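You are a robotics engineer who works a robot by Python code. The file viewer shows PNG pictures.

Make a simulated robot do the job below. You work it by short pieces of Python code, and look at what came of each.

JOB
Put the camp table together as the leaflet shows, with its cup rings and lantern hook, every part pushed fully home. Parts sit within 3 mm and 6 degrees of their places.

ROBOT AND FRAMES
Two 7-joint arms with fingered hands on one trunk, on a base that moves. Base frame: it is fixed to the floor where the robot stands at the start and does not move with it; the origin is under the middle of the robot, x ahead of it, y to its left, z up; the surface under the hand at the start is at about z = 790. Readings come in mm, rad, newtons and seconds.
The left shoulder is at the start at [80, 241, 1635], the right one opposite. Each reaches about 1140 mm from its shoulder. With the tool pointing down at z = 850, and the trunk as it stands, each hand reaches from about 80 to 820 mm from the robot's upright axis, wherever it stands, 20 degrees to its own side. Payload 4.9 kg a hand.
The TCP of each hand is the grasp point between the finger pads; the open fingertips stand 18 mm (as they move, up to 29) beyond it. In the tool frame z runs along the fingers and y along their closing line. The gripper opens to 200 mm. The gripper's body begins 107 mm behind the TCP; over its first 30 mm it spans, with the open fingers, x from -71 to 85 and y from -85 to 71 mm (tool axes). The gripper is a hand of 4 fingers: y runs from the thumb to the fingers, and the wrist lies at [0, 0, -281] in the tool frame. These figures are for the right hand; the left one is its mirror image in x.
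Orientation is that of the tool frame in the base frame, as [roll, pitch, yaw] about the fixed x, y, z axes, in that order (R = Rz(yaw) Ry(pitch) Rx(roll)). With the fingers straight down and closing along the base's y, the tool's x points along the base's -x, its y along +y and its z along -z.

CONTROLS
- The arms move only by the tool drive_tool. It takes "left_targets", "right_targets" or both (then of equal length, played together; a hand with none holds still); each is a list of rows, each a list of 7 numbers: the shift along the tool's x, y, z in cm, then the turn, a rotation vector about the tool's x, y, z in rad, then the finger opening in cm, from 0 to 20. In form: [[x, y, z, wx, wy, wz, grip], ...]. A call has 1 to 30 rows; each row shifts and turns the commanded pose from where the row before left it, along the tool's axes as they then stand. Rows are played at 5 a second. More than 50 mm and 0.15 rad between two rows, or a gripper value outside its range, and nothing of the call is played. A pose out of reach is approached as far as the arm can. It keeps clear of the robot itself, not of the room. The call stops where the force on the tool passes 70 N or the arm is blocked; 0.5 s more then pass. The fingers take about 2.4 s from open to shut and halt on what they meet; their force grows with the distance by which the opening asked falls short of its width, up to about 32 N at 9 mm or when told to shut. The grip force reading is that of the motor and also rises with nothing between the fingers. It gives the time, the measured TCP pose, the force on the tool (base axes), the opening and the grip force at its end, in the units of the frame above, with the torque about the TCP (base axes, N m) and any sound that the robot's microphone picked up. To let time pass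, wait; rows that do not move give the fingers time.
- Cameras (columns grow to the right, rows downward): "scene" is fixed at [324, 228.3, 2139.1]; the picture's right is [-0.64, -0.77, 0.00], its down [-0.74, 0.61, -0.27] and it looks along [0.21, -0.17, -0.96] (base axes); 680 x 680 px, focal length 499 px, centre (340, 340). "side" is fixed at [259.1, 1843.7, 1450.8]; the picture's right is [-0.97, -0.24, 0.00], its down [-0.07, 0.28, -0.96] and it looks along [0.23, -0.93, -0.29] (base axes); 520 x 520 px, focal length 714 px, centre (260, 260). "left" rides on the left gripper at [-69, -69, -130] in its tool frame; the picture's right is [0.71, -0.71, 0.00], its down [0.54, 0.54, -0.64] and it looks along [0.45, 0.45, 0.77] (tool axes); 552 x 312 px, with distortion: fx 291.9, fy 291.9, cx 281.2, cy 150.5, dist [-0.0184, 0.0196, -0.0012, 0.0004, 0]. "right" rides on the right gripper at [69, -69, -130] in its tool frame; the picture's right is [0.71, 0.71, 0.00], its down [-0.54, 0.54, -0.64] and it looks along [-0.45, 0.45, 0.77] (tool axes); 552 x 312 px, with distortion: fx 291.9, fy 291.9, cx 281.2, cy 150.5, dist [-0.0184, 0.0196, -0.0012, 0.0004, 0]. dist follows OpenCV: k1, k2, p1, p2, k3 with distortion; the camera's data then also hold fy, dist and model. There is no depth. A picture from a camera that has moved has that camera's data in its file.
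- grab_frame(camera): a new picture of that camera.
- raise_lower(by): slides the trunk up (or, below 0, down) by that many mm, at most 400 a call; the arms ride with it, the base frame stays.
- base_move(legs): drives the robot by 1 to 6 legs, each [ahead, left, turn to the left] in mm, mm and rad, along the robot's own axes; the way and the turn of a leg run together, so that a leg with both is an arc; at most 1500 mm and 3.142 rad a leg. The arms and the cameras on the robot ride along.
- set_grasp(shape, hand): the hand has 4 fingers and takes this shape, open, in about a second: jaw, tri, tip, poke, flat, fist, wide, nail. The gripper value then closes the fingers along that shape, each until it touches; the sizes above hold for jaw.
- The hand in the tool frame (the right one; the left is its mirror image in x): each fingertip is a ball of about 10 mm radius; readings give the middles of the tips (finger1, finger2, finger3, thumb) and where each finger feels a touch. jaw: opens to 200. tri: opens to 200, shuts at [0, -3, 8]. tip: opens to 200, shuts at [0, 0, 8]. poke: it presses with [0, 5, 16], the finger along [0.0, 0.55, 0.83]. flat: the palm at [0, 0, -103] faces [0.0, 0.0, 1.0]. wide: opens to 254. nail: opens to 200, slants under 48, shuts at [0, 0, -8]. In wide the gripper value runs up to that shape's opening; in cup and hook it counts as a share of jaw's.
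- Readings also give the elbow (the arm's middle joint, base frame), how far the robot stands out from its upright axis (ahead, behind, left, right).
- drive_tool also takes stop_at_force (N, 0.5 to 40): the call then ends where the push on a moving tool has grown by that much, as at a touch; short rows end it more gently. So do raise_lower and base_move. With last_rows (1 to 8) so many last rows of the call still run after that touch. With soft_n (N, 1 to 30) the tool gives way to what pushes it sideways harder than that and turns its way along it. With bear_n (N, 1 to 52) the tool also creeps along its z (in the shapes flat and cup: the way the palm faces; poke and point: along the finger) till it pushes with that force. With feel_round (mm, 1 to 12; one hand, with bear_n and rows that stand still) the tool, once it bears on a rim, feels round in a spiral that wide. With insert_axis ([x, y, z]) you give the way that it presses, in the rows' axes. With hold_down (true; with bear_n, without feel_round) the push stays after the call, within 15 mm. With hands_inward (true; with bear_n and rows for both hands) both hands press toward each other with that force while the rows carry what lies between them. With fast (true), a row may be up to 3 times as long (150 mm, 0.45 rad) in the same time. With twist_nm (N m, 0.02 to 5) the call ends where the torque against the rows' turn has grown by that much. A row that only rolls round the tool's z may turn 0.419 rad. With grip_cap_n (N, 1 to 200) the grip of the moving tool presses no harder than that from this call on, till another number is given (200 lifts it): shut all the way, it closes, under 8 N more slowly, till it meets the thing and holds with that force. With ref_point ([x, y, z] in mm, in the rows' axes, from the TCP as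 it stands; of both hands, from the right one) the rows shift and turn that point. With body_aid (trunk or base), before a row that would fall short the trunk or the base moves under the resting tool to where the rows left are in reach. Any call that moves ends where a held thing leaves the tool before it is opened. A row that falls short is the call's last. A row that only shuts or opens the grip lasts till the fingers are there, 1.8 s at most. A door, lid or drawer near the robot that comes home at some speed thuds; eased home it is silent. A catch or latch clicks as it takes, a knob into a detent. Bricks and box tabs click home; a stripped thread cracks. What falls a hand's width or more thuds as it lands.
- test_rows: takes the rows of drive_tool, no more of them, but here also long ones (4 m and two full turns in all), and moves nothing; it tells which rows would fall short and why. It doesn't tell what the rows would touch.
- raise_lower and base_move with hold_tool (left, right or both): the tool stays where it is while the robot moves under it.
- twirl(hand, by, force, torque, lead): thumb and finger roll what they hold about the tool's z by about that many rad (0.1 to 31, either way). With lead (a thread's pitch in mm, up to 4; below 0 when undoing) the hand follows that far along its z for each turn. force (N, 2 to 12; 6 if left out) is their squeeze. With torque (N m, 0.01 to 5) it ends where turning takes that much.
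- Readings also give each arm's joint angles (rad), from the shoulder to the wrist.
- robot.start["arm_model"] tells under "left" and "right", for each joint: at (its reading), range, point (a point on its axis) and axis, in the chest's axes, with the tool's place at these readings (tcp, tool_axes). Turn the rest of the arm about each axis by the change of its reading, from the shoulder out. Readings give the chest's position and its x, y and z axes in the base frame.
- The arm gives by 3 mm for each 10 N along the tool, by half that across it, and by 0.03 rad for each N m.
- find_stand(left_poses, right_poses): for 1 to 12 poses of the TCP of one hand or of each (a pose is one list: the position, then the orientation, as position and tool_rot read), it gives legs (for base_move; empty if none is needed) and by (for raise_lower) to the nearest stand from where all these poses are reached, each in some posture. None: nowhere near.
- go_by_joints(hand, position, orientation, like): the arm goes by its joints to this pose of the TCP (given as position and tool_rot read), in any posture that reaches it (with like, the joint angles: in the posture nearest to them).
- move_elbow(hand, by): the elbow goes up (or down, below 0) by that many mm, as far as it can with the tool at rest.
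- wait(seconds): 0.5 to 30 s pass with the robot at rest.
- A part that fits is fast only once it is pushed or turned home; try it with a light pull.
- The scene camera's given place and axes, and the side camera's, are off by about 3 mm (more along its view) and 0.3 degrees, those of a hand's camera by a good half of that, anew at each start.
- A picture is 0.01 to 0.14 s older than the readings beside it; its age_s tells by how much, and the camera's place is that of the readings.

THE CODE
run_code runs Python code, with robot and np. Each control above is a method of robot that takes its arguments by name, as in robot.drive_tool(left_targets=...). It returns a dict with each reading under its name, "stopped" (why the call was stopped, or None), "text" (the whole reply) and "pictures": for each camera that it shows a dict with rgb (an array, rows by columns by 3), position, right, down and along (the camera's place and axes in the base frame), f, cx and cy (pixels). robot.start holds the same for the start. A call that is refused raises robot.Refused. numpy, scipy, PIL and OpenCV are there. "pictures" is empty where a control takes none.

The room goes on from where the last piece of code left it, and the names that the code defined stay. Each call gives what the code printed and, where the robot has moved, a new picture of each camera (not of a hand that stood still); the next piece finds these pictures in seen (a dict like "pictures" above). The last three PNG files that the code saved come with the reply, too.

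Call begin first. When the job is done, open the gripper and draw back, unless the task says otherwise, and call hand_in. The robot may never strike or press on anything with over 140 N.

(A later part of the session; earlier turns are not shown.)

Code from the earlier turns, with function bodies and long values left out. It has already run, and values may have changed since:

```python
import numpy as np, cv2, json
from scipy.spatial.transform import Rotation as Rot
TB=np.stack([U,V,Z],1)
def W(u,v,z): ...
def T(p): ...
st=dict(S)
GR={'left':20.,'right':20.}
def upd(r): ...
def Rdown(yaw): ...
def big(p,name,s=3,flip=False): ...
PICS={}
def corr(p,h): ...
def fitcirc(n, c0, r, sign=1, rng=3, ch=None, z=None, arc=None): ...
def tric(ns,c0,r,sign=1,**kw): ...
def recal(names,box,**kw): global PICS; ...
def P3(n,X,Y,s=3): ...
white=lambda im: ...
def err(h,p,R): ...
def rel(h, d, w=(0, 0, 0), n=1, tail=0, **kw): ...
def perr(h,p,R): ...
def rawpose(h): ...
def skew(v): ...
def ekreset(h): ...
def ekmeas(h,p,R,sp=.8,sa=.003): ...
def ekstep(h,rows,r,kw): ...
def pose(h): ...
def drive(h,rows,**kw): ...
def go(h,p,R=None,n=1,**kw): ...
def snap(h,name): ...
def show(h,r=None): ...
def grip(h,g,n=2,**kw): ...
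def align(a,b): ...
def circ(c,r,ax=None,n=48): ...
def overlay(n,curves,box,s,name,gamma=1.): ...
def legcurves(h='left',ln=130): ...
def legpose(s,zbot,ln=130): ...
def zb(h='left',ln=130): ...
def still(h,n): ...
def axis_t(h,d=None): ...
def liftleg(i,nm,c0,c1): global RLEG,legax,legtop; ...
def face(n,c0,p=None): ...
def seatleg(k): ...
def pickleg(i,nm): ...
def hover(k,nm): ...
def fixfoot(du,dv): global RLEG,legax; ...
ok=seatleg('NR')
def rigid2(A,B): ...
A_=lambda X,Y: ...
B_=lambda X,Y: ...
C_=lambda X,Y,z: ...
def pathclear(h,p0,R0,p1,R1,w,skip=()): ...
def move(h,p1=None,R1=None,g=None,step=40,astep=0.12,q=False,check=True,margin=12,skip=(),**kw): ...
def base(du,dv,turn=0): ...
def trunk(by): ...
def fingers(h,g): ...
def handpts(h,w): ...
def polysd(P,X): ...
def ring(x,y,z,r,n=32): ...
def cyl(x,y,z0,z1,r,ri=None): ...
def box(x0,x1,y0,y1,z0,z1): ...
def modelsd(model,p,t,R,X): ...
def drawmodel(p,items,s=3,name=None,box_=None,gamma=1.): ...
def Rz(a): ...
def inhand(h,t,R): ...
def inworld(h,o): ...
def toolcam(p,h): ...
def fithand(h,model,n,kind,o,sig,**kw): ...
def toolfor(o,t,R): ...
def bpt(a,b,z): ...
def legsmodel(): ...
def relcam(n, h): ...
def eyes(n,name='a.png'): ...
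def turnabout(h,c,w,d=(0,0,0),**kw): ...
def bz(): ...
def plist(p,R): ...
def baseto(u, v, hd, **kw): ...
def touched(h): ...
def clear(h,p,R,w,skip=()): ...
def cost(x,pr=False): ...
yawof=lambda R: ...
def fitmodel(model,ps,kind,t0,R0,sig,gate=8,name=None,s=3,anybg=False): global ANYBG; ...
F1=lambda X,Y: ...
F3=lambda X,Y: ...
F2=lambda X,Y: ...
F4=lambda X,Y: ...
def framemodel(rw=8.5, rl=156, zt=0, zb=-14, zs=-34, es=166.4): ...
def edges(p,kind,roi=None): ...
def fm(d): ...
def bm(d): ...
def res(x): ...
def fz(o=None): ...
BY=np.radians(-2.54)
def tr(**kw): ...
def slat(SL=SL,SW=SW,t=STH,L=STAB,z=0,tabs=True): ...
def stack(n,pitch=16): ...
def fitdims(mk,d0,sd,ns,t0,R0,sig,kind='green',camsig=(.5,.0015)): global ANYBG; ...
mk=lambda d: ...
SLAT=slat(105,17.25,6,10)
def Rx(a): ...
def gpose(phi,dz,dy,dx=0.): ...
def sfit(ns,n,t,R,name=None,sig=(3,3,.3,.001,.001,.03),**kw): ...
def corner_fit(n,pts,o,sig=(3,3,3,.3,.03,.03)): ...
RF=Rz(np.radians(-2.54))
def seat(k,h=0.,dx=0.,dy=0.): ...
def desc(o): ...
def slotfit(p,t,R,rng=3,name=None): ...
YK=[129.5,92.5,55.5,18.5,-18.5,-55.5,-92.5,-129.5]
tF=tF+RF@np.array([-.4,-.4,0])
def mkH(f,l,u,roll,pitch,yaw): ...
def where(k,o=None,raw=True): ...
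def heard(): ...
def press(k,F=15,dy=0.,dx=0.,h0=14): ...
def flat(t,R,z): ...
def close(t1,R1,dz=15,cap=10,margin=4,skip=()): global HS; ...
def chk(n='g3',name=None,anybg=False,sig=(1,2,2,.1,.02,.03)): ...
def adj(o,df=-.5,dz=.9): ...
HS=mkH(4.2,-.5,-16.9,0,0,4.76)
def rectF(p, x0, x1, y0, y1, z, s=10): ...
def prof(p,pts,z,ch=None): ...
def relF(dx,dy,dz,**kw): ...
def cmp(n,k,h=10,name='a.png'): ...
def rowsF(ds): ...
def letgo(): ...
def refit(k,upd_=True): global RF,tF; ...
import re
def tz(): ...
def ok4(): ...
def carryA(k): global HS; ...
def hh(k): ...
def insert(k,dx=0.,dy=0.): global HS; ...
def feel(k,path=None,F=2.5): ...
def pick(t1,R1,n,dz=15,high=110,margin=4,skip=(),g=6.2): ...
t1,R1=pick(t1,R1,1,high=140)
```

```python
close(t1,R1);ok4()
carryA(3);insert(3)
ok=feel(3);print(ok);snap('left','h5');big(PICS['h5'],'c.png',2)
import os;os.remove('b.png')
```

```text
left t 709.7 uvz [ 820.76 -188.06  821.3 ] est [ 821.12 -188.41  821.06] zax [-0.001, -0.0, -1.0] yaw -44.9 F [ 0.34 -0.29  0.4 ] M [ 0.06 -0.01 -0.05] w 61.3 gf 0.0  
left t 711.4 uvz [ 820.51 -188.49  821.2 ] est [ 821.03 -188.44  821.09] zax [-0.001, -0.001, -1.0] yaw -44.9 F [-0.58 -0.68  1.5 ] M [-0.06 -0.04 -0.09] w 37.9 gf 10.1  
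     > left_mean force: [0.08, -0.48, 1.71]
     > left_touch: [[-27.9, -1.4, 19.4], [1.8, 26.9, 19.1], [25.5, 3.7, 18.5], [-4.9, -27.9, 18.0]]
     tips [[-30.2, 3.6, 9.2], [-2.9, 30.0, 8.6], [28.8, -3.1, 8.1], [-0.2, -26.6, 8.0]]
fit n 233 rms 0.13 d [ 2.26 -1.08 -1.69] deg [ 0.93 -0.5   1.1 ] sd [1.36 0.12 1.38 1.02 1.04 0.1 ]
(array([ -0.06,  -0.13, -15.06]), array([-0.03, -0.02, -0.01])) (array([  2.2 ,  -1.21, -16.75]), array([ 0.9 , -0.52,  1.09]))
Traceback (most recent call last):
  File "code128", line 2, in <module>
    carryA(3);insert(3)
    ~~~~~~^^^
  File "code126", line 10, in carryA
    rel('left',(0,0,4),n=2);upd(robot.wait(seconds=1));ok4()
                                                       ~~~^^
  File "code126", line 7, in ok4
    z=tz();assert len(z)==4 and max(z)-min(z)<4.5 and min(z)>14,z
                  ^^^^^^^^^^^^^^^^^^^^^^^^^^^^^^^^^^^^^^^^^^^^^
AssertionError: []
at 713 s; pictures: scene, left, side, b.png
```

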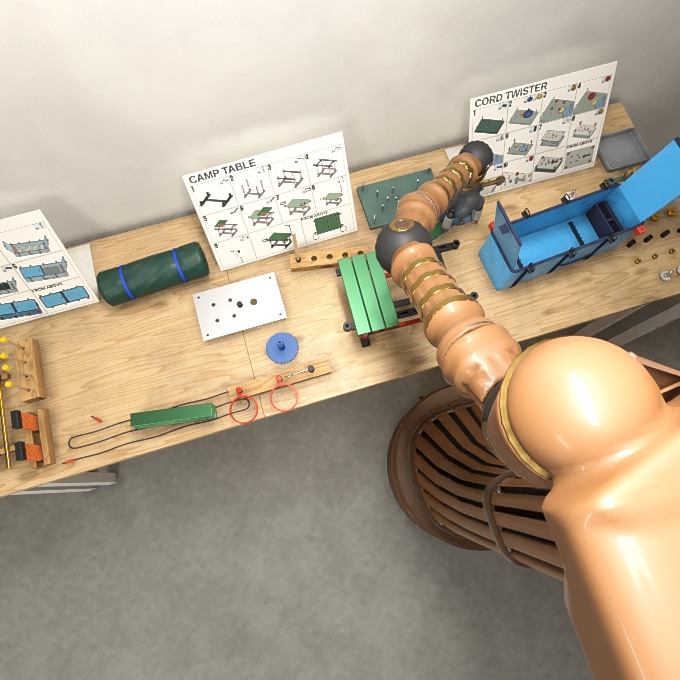

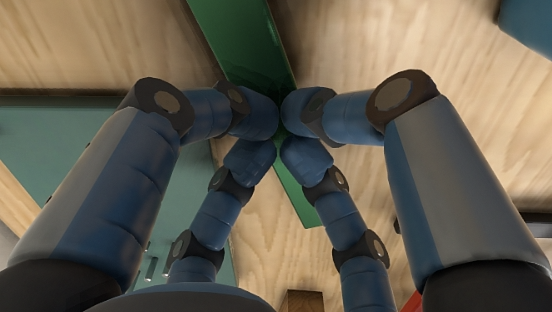

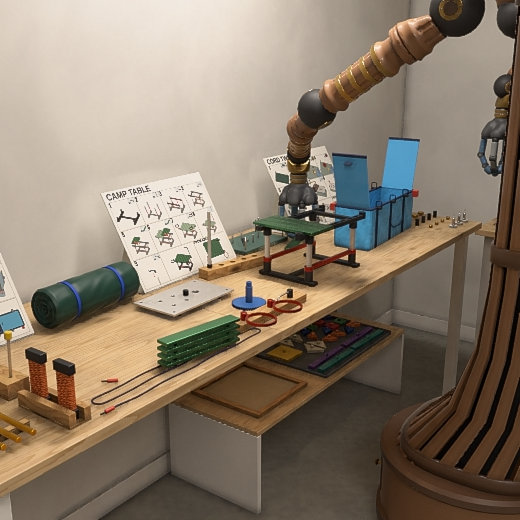

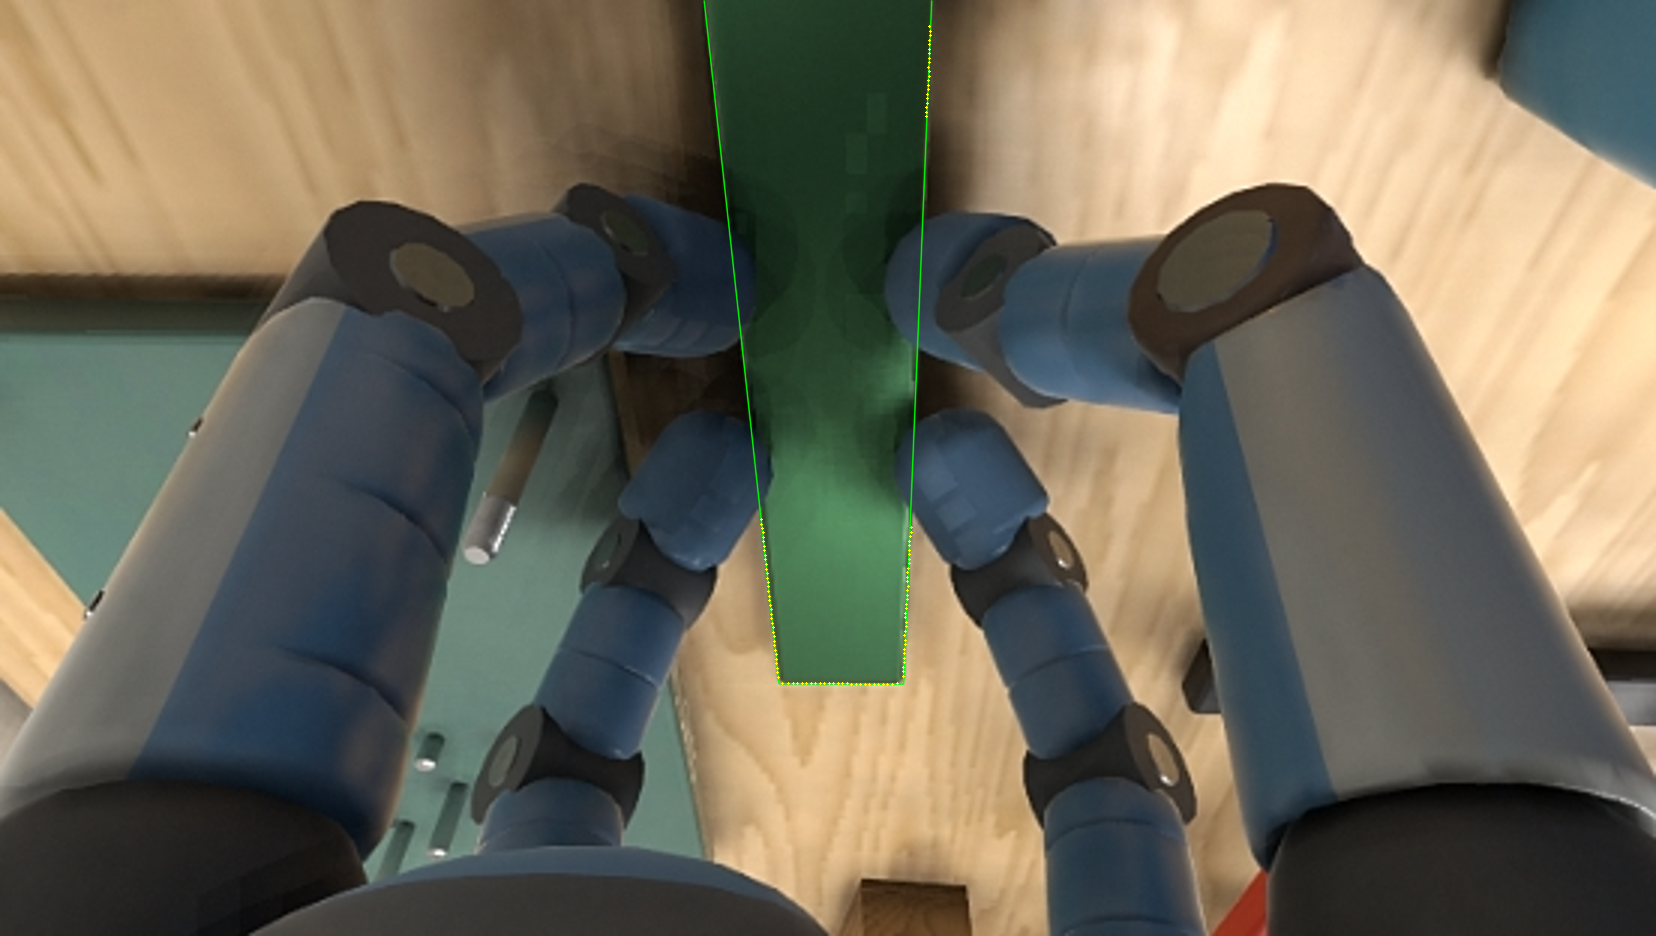

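```python
print(st['text'][-600:])
GR['left']=0.4
rel('left',(0,0,70),n=4,stop_at_force=4);ekreset('left');show('left')
fingers('left',9)
snap('left','g0')
t2,R2=flat(*sfit([relcam('g0','left')],1,W(815,-185,804.8),Rz(np.radians(108)),'a.png',sig=(10,10,.01,.0002,.0002,.1)),806)
```

```text
t_mean force: [-0.06, 0.03, 0.27]
right_torque: [0.06, 0.03, 0.01]
right_gripper_width: 30.5
right_finger_force: 0.1
right_shape: jaw
right_fingertips: [[24.5, -0.3, 7.8], [-0.1, 25.2, 6.8], [-24.4, -0.4, 7.8], [-0.1, -24.7, 7.7]]
right_joint angles: [1.868, 1.906, -2.543, 2.424, 0.96, -0.705, -0.902]
right_elbow: [-224.3, -784.3, 1643.5]
trunk travel left (down, up): [-546.0, 294.0]
robot x, y, heading: [51.7, -181.1, -0.395]
stands out: [774.0, 300.0, 326.0, 742.0]
chest position: [56.7, -187.8, 1528.9]
chest axes: [[0.9231, -0.3846, -0.003], [0.3846, 0.9231, 0.0024], [0.0018, -0.0034, 1.0]]
left t 717.4 uvz [ 822.01 -188.19  895.  ] est [ 822.01 -188.19  895.  ] zax [-0.003, -0.003, -1.0] yaw -44.8 F [ 0.51 -0.44 -0.5 ] M [ 0.03 -0.04 -0.01] w 3.5 gf 0.1  
fit n 393 rms 0.21 d [ 5.36 -6.03 -0.  ] deg [-0.   -0.    1.96] sd [0.32 0.06 0.01 0.01 0.01 0.07]
slat [ 819.08 -178.04  804.8 ] [ -0.    -0.   109.96]
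at 719 s; pictures: scene, left, side, a.png
```

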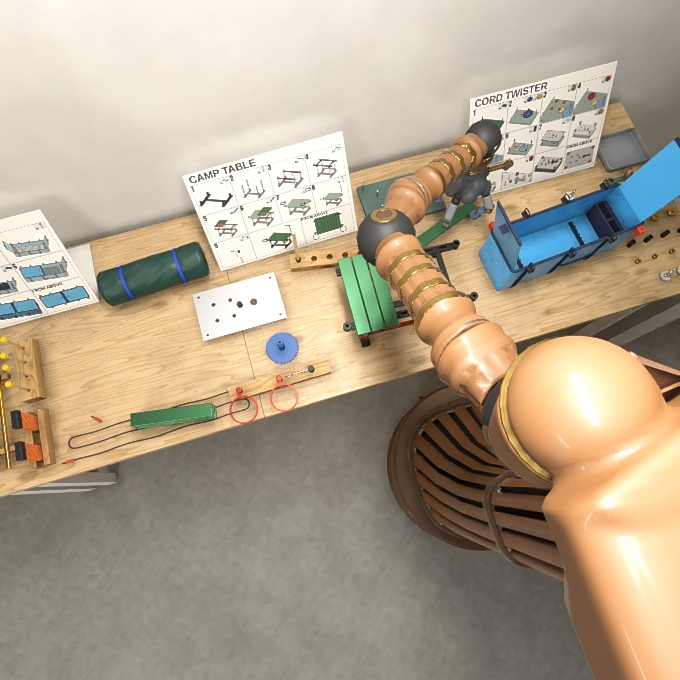

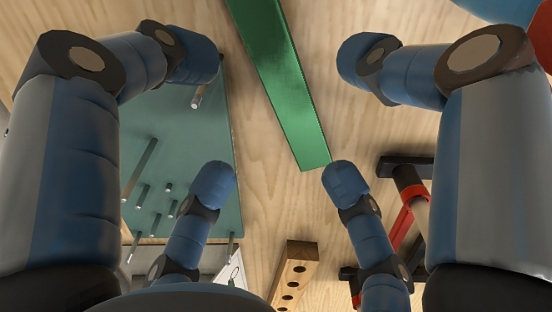

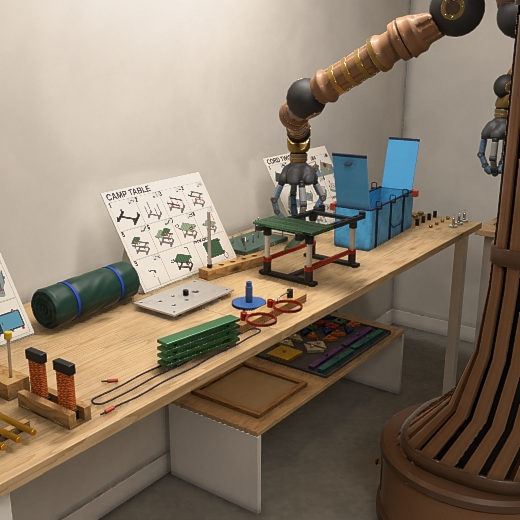

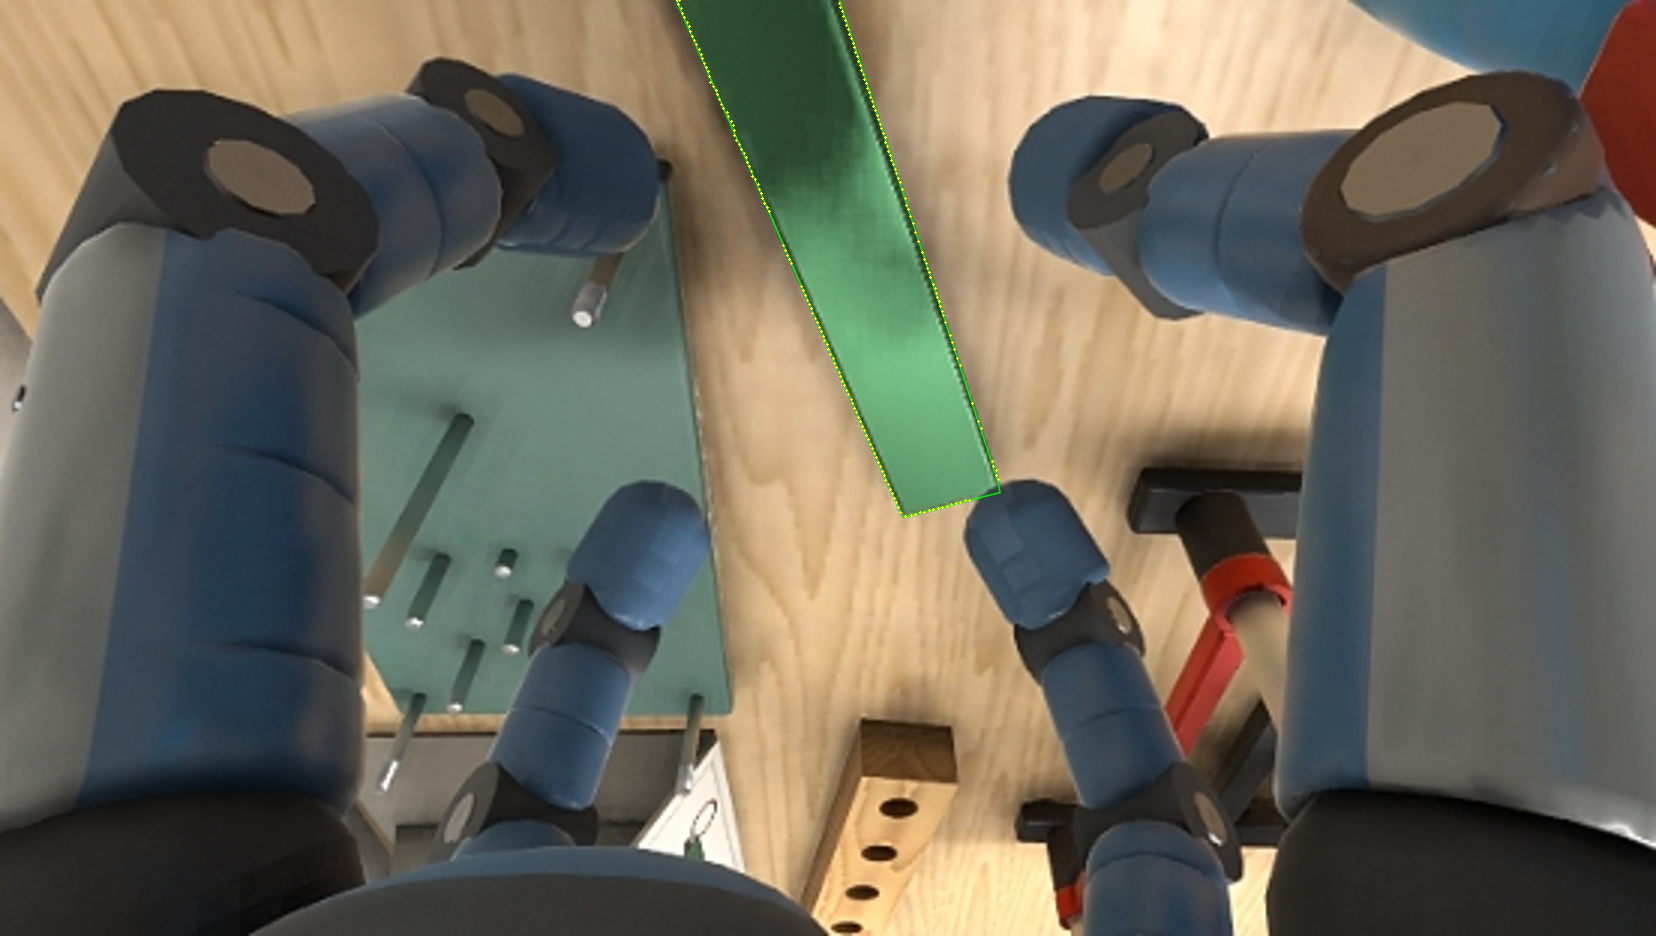

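```python
def pick(t1,R1,n,dz=5,dx=0.,high=110,margin=4,skip=(),g=6.8,z=None):
    z=z or 790+16*n;t1,R1=flat(t1,R1,z);G=gpose(0,dz,0,dx)
    p,R=toolfor(G,t1,R1)
    if high: move('left',p+W(0,0,high),R,q=True,g=g,margin=margin,skip=skip)
    if abs(st['left_gripper_width']-g*10)>3: fingers('left',g)
    go('left',p+W(0,0,55),R,margin=margin,skip=skip,n=0);snap('left','g0')
    t1,R1=flat(*sfit([relcam('g0','left')],1,t1-[0,0,1.2],R1,sig=(4,3,.01,.0002,.0002,.03)),z)
    p,R=toolfor(G,t1,R1)
    go('left',p+W(0,0,22),R,margin=margin,skip=skip);snap('left','g1')
    t1,R1=flat(*sfit([relcam('g1','left')],1,t1-[0,0,1.2],R1,'a.png',sig=(3,3,.01,.0002,.0002,.03)),z)
    return t1,R1
def close(t1,R1,dz=5,dx=0.,cap=10,margin=4,skip=(),fit=True):
    global HS
    p,R=toolfor(gpose(0,dz,0,dx),t1,R1)
    r=go('left',p,R,margin=margin,skip=skip,stop_at_force=3)
    assert not r['stopped']
    HS=inhand('left',t1-[0,0,1.2],R1)
    grip('left',0,4,grip_cap_n=cap)
    if fit: HS=chk('g2','b.png',sig=(1.5,3,1,.1,.02,.03))
p,R=toolfor(gpose(0,5,0,45),t2,R2);print(T(p),clear('left',p,R,68),clear('left',p+[0,0,40],R,68))
t2,R2=pick(t2,R2,1,dx=45,high=90)
close(t2,R2,dx=45)
rel('left',(0,0,4),n=2);upd(robot.wait(seconds=2));o=chk()
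```

```text
[ 803.72 -135.74  811.  ] (-0.8, 'post') (9.6, 'post')
left t 720.7 uvz [ 802.4  -135.58  864.3 ] est [ 803.26 -135.67  865.39] zax [0.0, 0.0, -1.0] yaw -25.1 F [ 0.17 -0.15  0.3 ] M [ 0.02 -0.02  0.  ] w 67.2 gf 0.0  
fit n 306 rms 0.21 d [0.42 0.24 0.  ] deg [ 0.   -0.    0.28] sd [0.18 0.09 0.01 0.01 0.01 0.1 ]
slat [ 818.71 -177.72  804.8 ] [  0.    -0.   110.24]
left t 721.8 uvz [ 801.96 -135.33  832.5 ] est [ 802.88 -135.45  832.9 ] zax [-0.001, 0.001, -1.0] yaw -24.7 F [-0.38 -0.92  1.3 ] M [ 0.   -0.01  0.01] w 67.2 gf 0.1  
fit n 235 rms 0.15 d [-0.29 -0.02  0.  ] deg [ 0.   -0.   -0.11] sd [0.17 0.12 0.01 0.01 0.01 0.11]
slat [ 818.83 -177.99  804.8 ] [  0.    -0.   110.12]
Traceback (most recent call last):
  File "code130", line 22, in <module>
    close(t2,R2,dx=45)
    ~~~~~^^^^^^^^^^^^^
  File "code130", line 15, in close
    r=go('left',p,R,margin=margin,skip=skip,stop_at_force=3)
  File "code18", line 43, in go
    r=move(h,p,R,q=True,**kw)
  File "code37", line 32, in move
    if c_[0]<margin: raise RuntimeError('clearance %s'%(c_,))
                     ^^^^^^^^^^^^^^^^^^^^^^^^^^^^^^^^^^^^^^^^
RuntimeError: clearance (-0.6, 'post')
at 722 s; pictures: scene, left, side, a.png
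```

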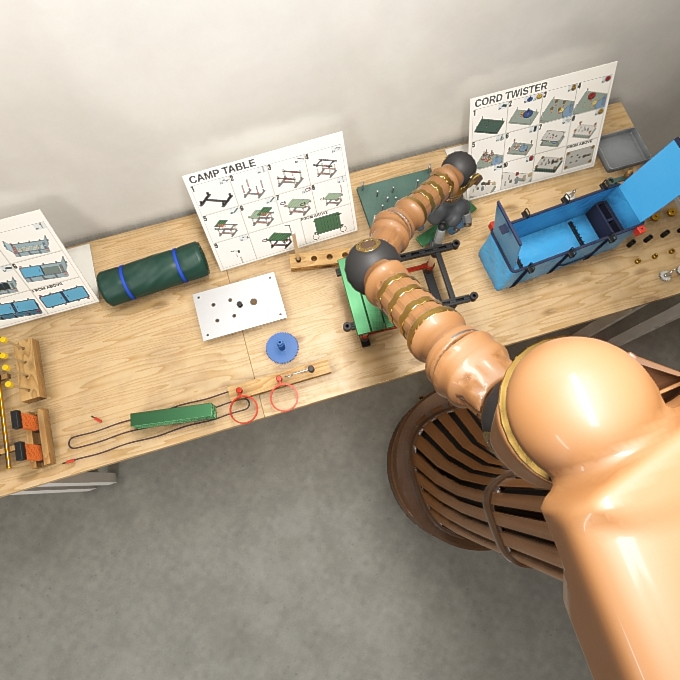

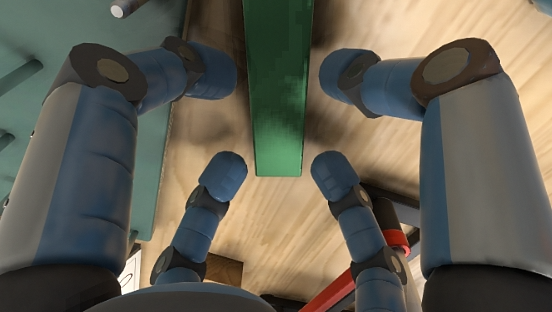

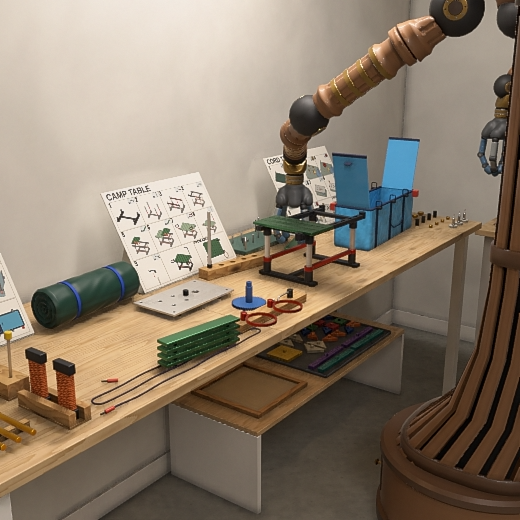

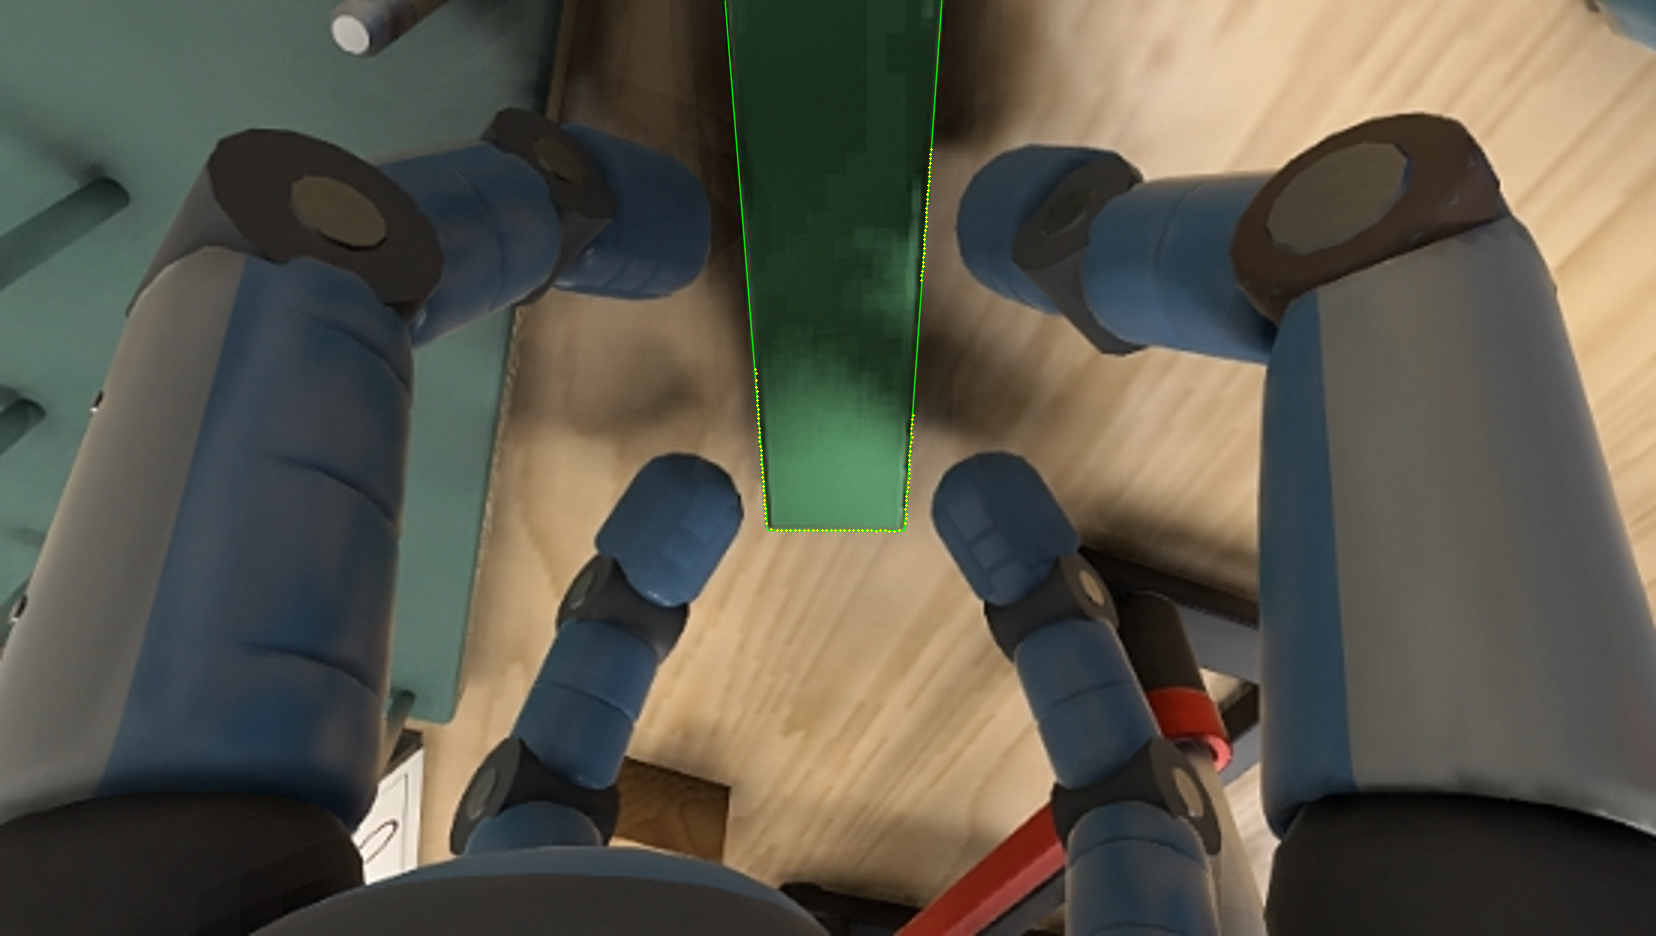

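```python
p,R=toolfor(gpose(0,5,0,53),t2,R2);print(T(p),clear('left',p,R,68),clear('left',p+[0,0,20],R,68))
go('left',p+[0,0,22],R,margin=3)
close(t2,R2,dx=53,margin=3)
rel('left',(0,0,4),n=2);upd(robot.wait(seconds=2));o=chk()
upd(robot.wait(seconds=4));o=chk()
```

```text
[ 800.6  -128.22  811.  ] (5.9, 'post') (7.3, 'table')
left t 722.8 uvz [ 801.6  -127.46  833.5 ] est [ 800.76 -128.09  833.09] zax [0.0, 0.0, -1.0] yaw -24.8 F [ 0.56 -0.31 -0.3 ] M [ 0.02  0.03 -0.02] w 67.2 gf 0.0  
left t 724.2 uvz [ 800.68 -127.09  810.2 ] est [ 800.6  -128.03  810.88] zax [-0.0, 0.0, -1.0] yaw -24.9 F [-0.54 -0.01  0.1 ] M [ 0.02  0.02 -0.01] w 67.2 gf 0.0  
left t 725.9 uvz [ 800.65 -126.99  810.3 ] est [ 800.6  -128.03  810.88] zax [-0.0, 0.0, -1.0] yaw -24.9 F [-0.09 -0.04  0.7 ] M [ 0.02 -0.   -0.01] w 52.1 gf 10.6  
     > left_mean force: [-0.06, -0.12, 0.19]
     > left_touch: [[-28.9, -3.2, 6.7], [2.5, 28.2, 6.7], [28.2, 2.7, 6.7], [-5.0, -29.0, 7.0]]
     tips [[-33.1, 2.4, 7.2], [-1.4, 33.6, 6.6], [33.5, -2.1, 7.2], [0.1, -33.2, 7.4]]
fit n 131 rms 0.16 d [ 0.68 -1.94  0.24] deg [-0.14 -1.24  1.43] sd [0.99 0.32 1.08 0.86 0.79 0.23]
(array([-52.5 ,  -1.85,  -5.82]), array([-0.16, -1.21,  1.4 ])) ['left_touch: [[-28.9, -3.2, 6.7], [2.5, 28.2, 6.7], [28.2, 2.7, 6.7], [-5.0, -29.0, 7.0]]'] [[-33.1, 2.4, 7.2], [-1.4, 33.6, 6.6], [33.5, -2.1, 7.2], [0.1, -33.2, 7.4]] 52.1 10.6
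fit n 120 rms 0.14 d [-0.03  0.72 -0.02] deg [ 0.47  0.09 -0.56] sd [0.74 0.37 1.43 0.87 0.82 0.25]
(array([-52.55,  -1.13,  -5.84]), array([ 0.32, -1.12,  0.85])) ['left_touch: [[-29.2, -4.1, 6.8], [4.1, 28.2, 7.8], [28.7, 3.9, 6.7], [-5.2, -29.3, 8.2]]'] [[-34.2, 1.9, 7.4], [-1.3, 32.1, 7.4], [33.0, -0.9, 6.9], [-0.3, -34.2, 7.7]] 52.1 10.3
fit n 116 rms 0.15 d [ 0.19  0.67 -0.2 ] deg [ 0.45  0.12 -0.53] sd [0.78 0.38 1.46 0.87 0.84 0.26]
(array([-52.32,  -1.18,  -6.01]), array([ 0.3 , -1.09,  0.87])) ['left_touch: [[-29.2, -4.1, 7.0], [4.3, 28.9, 6.6], [28.3, 4.3, 6.7], [-4.7, -28.8, 7.9]]'] [[-34.2, 1.9, 7.4], [-1.1, 34.1, 6.0], [33.2, -0.8, 6.7], [-0.3, -34.2, 7.7]] 51.7 10.7
at 733 s; pictures: scene, left, side, b.png
```

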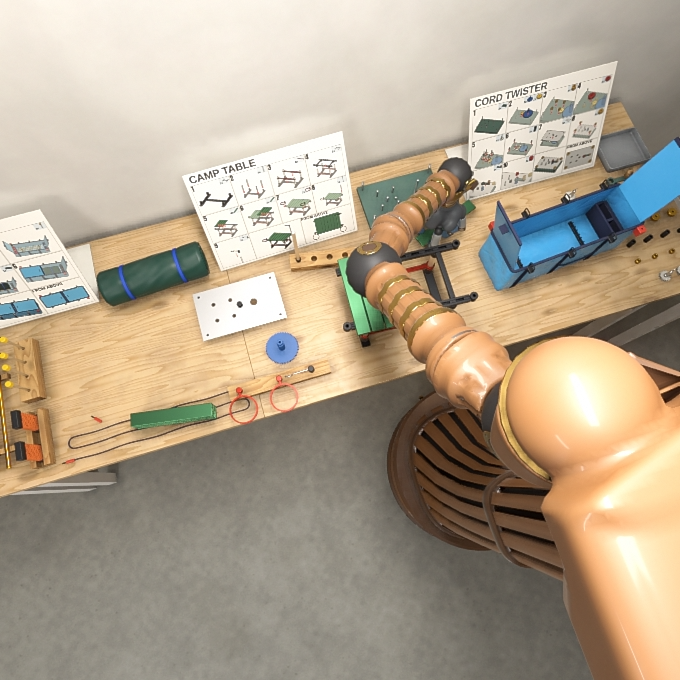

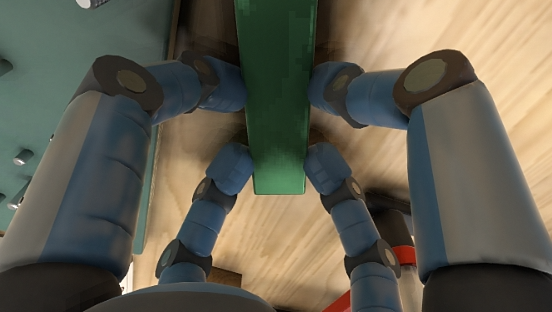

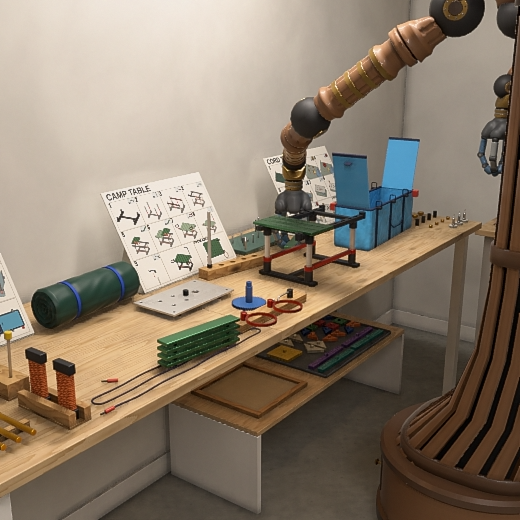

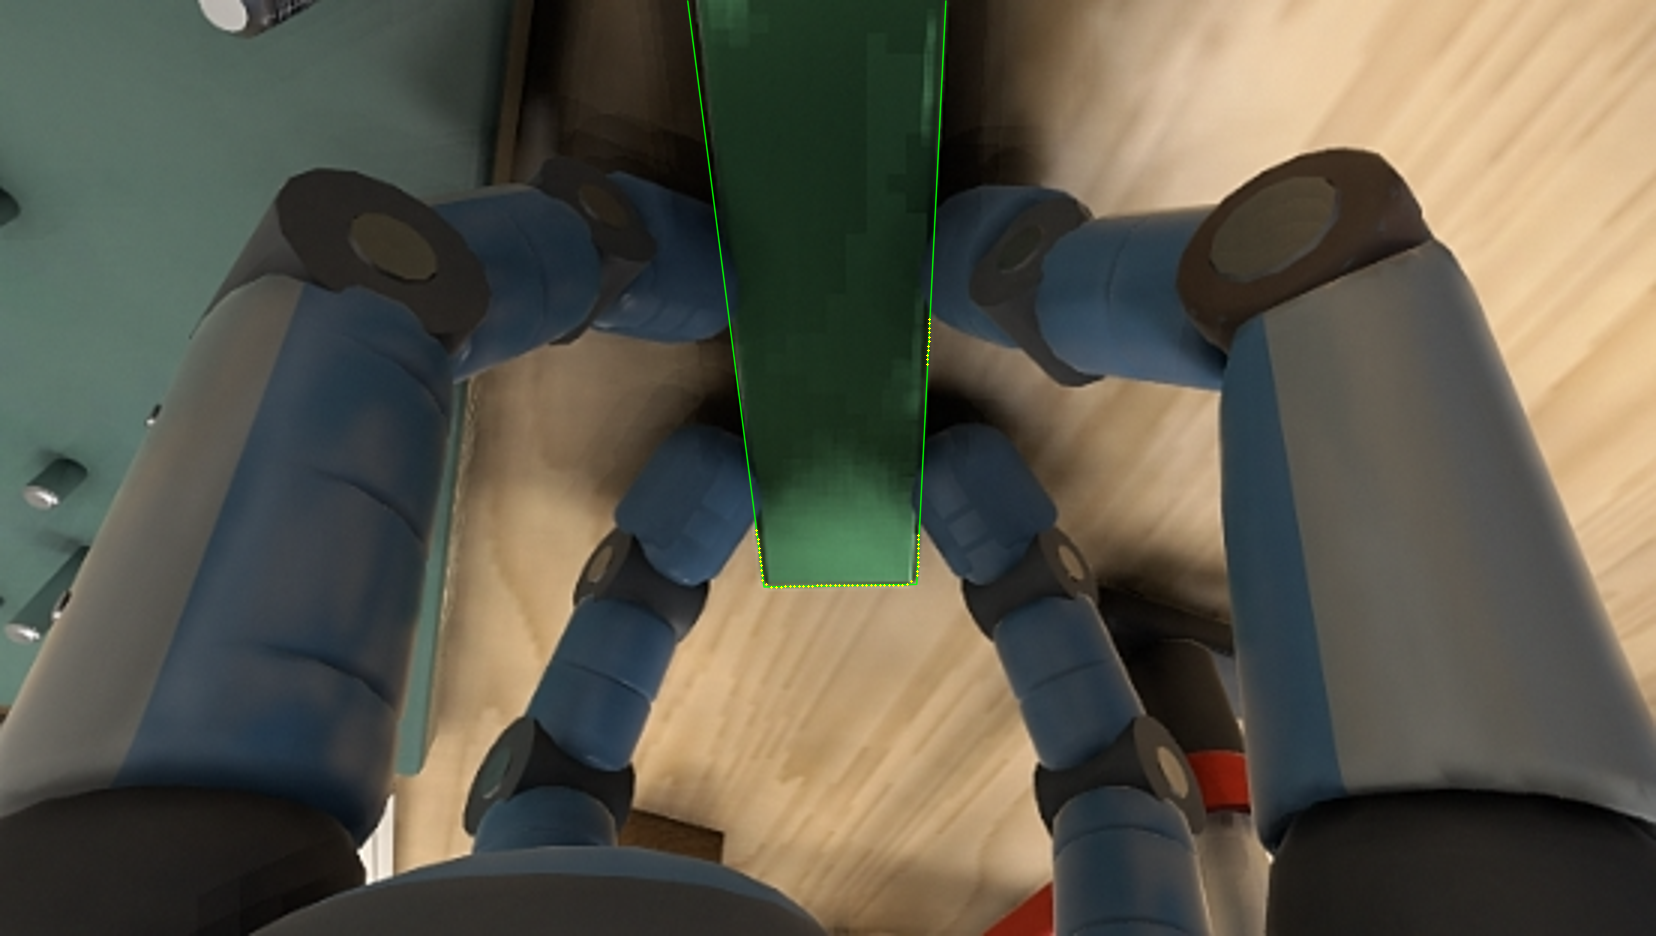

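```python
def okd():
    z=tz();assert len(z)==4 and max(z)<11,z
def park(k,h=17):
    # stand the held slat on top of slat k
    global HS
    p,R=toolfor(HS,*seat(k,h+18));move('left',p,R,q=True,step=25,astep=.1,skip=('table',));okd()
    HS=chk('h1',anybg=True,sig=(.5,1,.3,.01,.005,.02))
    p,R=toolfor(adj(HS),*seat(k,h+4));go('left',p,R,check=False,n=0)
    r=rel('left',(0,0,-8),n=8,stop_at_force=2);print('park',where(k,adj(HS)),r['stopped'] is not None)
    t,R=inworld('left',adj(HS))
    GR['left']=6.8;drive('left',still('left',4));ekreset('left')
    rel('left',(0,0,25),n=2)
    return t,R
HS=o
p,R=pose('left')
move('left',W(*T(p)[:2]+[6,0],900),q=True,margin=0,step=15);okd()
move('left',W(*T(p)[:2]+[6,0],1010),q=True,margin=0,step=25);okd()
move('left',W(770,40,1010),q=True,step=25)
HS=chk('g4',None,sig=(2,2,1,.03,.01,.03))
move('left',W(720,70,1010),Rdown(np.radians(-90)),q=True,step=25,astep=.1);okd()
t3,R3=park(2)
ZP=954.6+16
def pick2(t,R,dz=14):
    global HS
    t,R=flat(t,R,ZP)
    p,Rt=toolfor(gpose(0,dz,0),t,R)
    go('left',p+[0,0,16],Rt,skip=('table',),n=0);snap('left','g1')
    drawmodel(relcam('g1','left'),[(SLAT[:1],t-[0,0,1.2],R)],3,'a.png',gamma=.7)
    return t,R
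t3,R3=pick2(t3,R3)
```

```text
fit n 301 rms 0.18 d [ 1.22  0.49 -3.11] deg [ 0.11 -1.11 -0.6 ] sd [1.54 0.07 0.35 1.43 0.89 0.13]
(array([-51.06,  -0.65,  -9.09]), array([ 0.43, -2.19,  0.26])) ['left_touch: [[-28.7, -3.8, 7.2], [3.5, 29.2, 6.5], [28.6, 4.1, 6.8], [-4.7, -29.3, 7.0]]'] [[-34.2, 1.9, 7.4], [-1.1, 34.1, 6.0], [33.2, -0.8, 6.7], [-0.3, -34.2, 7.7]] 51.6 10.0
fit n 198 rms 0.18 d [-0.41 -0.21 -0.03] deg [-0.13  0.07  0.15] sd [0.56 0.08 0.29 0.52 0.27 0.11]
(array([-51.46,  -0.86,  -9.14]), array([ 0.29, -2.12,  0.41])) ['left_touch: [[-28.9, -4.2, 7.0], [3.8, 28.8, 7.7], [28.6, 4.1, 7.0], [-5.7, -28.4, 6.7]]'] [[-34.2, 1.9, 7.4], [-1.1, 34.1, 6.0], [33.2, -0.8, 6.7], [0.0, -34.4, 6.4]] 52.4 9.7
left t 743.3 uvz [676.84  97.31 981.5 ] est [676.87  97.61 981.25] zax [-0.039, -0.004, -0.999] yaw -138.3 F [ 0.43  1.05 -0.3 ] M [ 0.02 -0.01  0.01] w 52.4 gf 9.6  
     > left_touch: [[-28.8, -3.7, 6.4], [4.6, 28.7, 7.0], [29.0, 4.6, 6.7], [-4.9, -29.3, 6.7]]
park (array([ 0.5, -1.4, 15.4]), array([-0.2,  0.3,  0.4])) True
left t 749.3 uvz [ 624.14   99.45 1000.1 ] est [ 624.73   98.8  1000.37] zax [0.002, 0.002, -1.0] yaw -137.6 F [-0.06  1.17 -0.5 ] M [-0.01  0.02  0.  ] w 67.6 gf 0.1
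at 749 s; pictures: scene, left, side, a.png
```

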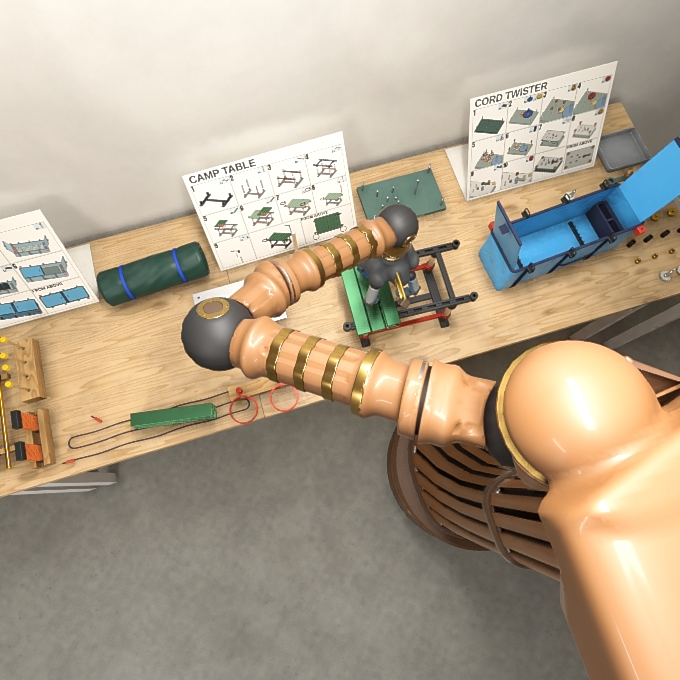

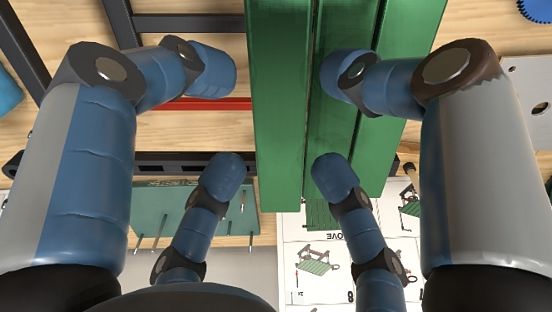

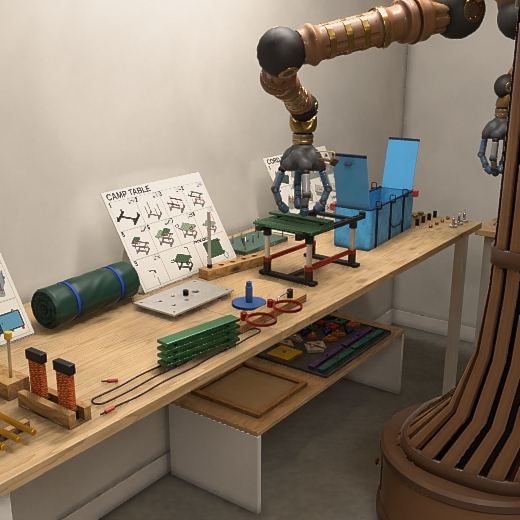

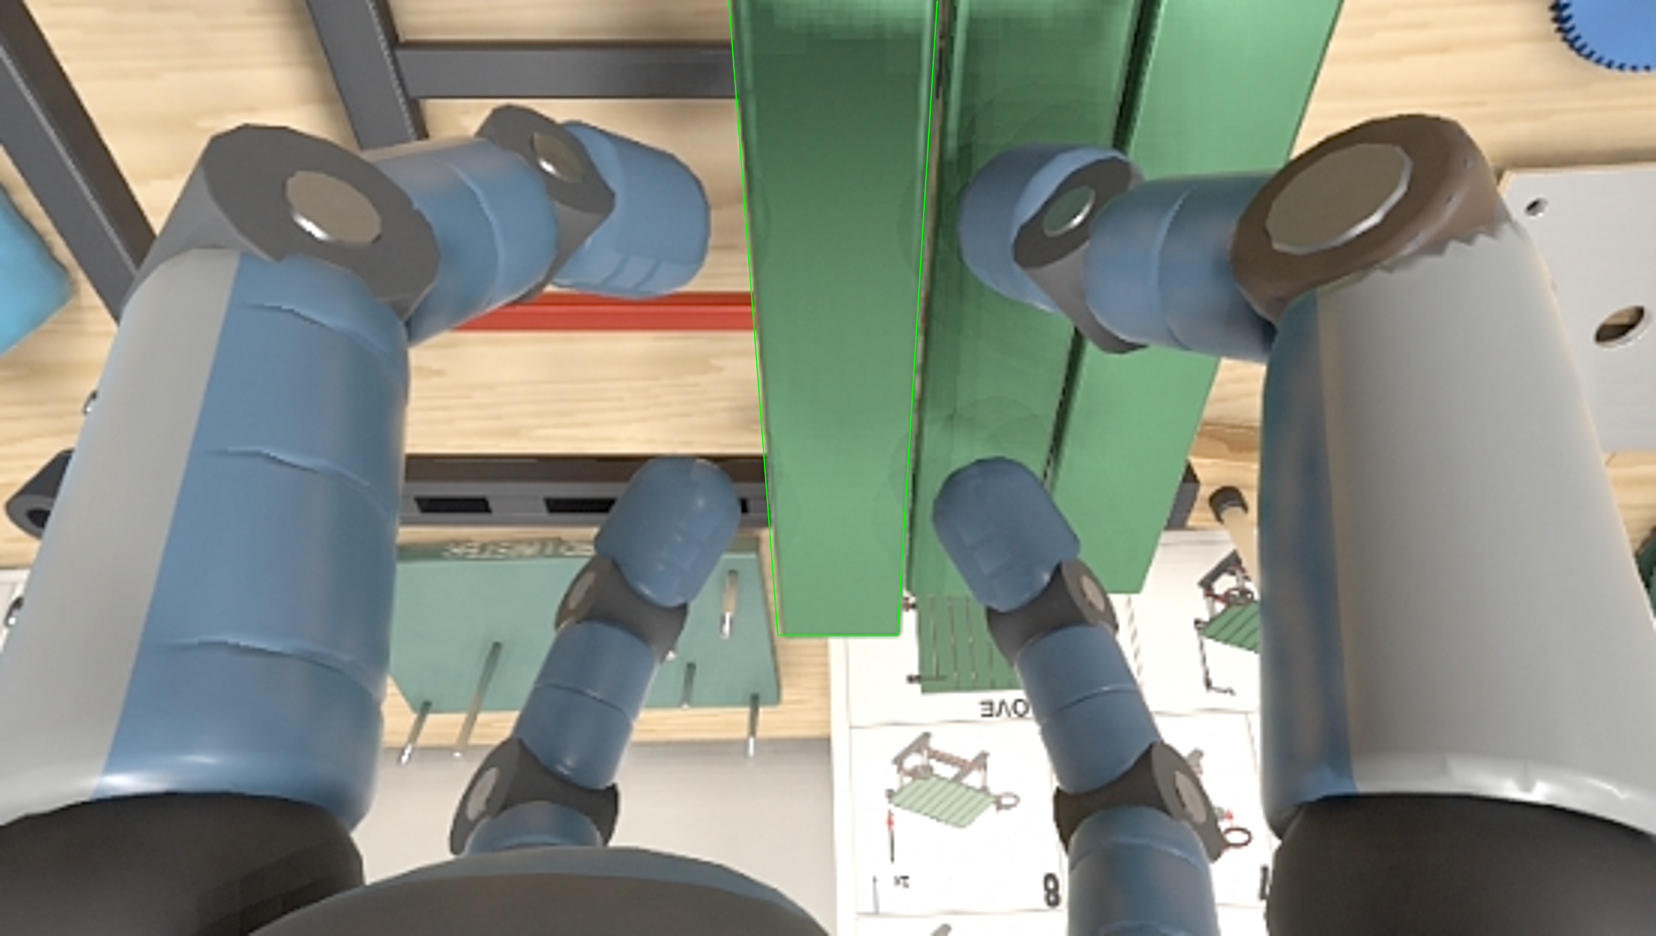

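```python
def finish(k,t,R,dz=14,cap=8):
    global HS
    close(t,R,dz=dz,cap=cap,skip=('table',),fit=False);ok4()
    rel('left',(0,0,2.5),n=2);upd(robot.wait(seconds=1));ok4()
    HS=chk('g2',None,anybg=True,sig=(3,2,.7,.01,.005,.05))
    p,Rt=toolfor(adj(HS),*seat(k,18.5));move('left',p,Rt,q=True,check=False,step=10);ok4()
    HS=chk('g3','b.png',anybg=True,sig=(1,1,.3,.005,.003,.02))
    insert(k)
    return feel(k)
print(finish(3,t3,R3))
snap('left','h5');big(PICS['h5'],'c.png',2)
```

```text
left t 751.6 uvz [624.82  97.56 984.3 ] est [625.02  98.28 984.53] zax [0.0, 0.001, -1.0] yaw -137.6 F [-0.01  0.54  0.5 ] M [-0.02  0.01  0.01] w 67.6 gf 0.0  
left t 753.5 uvz [625.69  96.52 985.7 ] est [625.08  98.13 984.63] zax [0.001, 0.001, -1.0] yaw -137.6 F [ 0.23 -0.55  2.9 ] M [-0.02  0.02  0.03] w 46.3 gf 8.3  
     > left_mean force: [0.04, -0.11, 1.57]
     > left_touch: [[-27.9, -3.2, 17.0], [3.0, 26.9, 16.9], [29.6, 3.6, 17.0], [-3.9, -28.2, 16.2]]
     tips [[-30.1, 1.8, 7.0], [-1.7, 29.6, 6.9], [31.1, -1.9, 6.4], [0.2, -28.9, 6.8]]
fit n 293 rms 0.22 d [ 0.25  0.06 -0.39] deg [-0.12 -0.09  1.17] sd [0.98 0.06 0.39 0.53 0.27 0.06]
(array([  0.29,   0.25, -15.51]), array([-0.16, -0.07,  1.16])) ['left_touch: [[-27.3, -2.8, 17.2], [1.9, 26.3, 16.6], [28.3, 2.3, 17.3], [-3.4, -28.9, 17.2]]'] [[-28.8, 3.1, 5.9], [-2.4, 28.3, 6.8], [29.3, -2.9, 7.0], [0.2, -28.9, 6.8]] 46.1 8.2
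fit n 182 rms 0.28 d [ 0.03  0.03 -0.  ] deg [-0.01 -0.05  0.03] sd [0.59 0.08 0.28 0.28 0.18 0.09]
(array([  0.31,   0.28, -15.52]), array([-0.18, -0.11,  1.18])) ['left_touch: [[-27.1, -1.9, 17.4], [1.9, 26.1, 16.1], [28.1, 1.6, 16.9], [-3.2, -29.4, 17.8]]'] [[-28.8, 3.1, 5.9], [-2.4, 28.3, 6.8], [29.3, -2.9, 7.0], [0.2, -28.9, 6.8]] 46.1 7.9
left t 757.0 uvz [623.29  62.35 983.1 ] est [623.08  62.52 983.38] zax [-0.002, 0.003, -1.0] yaw -139.0 F [ 0.51 -0.44  0.  ] M [ 0.   -0.01 -0.02] w 46.1 gf 8.2  
     > left_touch: [[-27.0, -1.8, 17.0], [1.8, 26.1, 16.2], [27.4, 2.0, 17.0], [-3.8, -28.9, 17.1]]
fit n 193 rms 0.26 d [ 0.    0.01 -0.03] deg [-0.01 -0.03  0.04] sd [0.26 0.07 0.17 0.28 0.11 0.08]
(array([  0.32,   0.29, -15.55]), array([-0.19, -0.14,  1.22])) ['left_touch: [[-27.0, -1.8, 17.0], [1.8, 26.1, 16.2], [27.4, 2.0, 17.0], [-3.8, -28.9, 17.1]]'] [[-28.8, 3.1, 5.9], [-2.4, 28.3, 6.8], [29.3, -2.9, 7.0], [0.2, -28.9, 6.8]] 46.1 8.2
left t 757.7 uvz [622.89  61.75 981.7 ] est [623.02  62.42 980.2 ] zax [-0.003, 0.003, -1.0] yaw -139.1 F [-0.25  0.33 -1.  ] M [0.01 0.04 0.01] w 46.1 gf 8.6  
     > left_touch: [[-27.3, -1.5, 17.2], [1.7, 25.7, 15.8], [27.8, 1.6, 17.5], [-4.5, -29.0, 17.4]]
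slots []
(0, 0) [-0.3 -1.   9.6] [-0.18  0.68 -0.7 ] [ 0.    0.   -0.04] []
(0, 0) [-0.4 -0.4  8.6] [-0.83 -0.35  1.  ] [-0.01  0.04  0.01] []
(-0.8, 0) [-1.2 -0.4  6.2] [2.3 1.5 1.6] [ 0.03  0.03 -0.11] []
[-0.3 -1.7  3.7] [2.63 0.45 1.4 ] [ 0.05 -0.06 -0.08] []
True
at 761 s; pictures: scene, left, side, b.png, a.png, c.png
```

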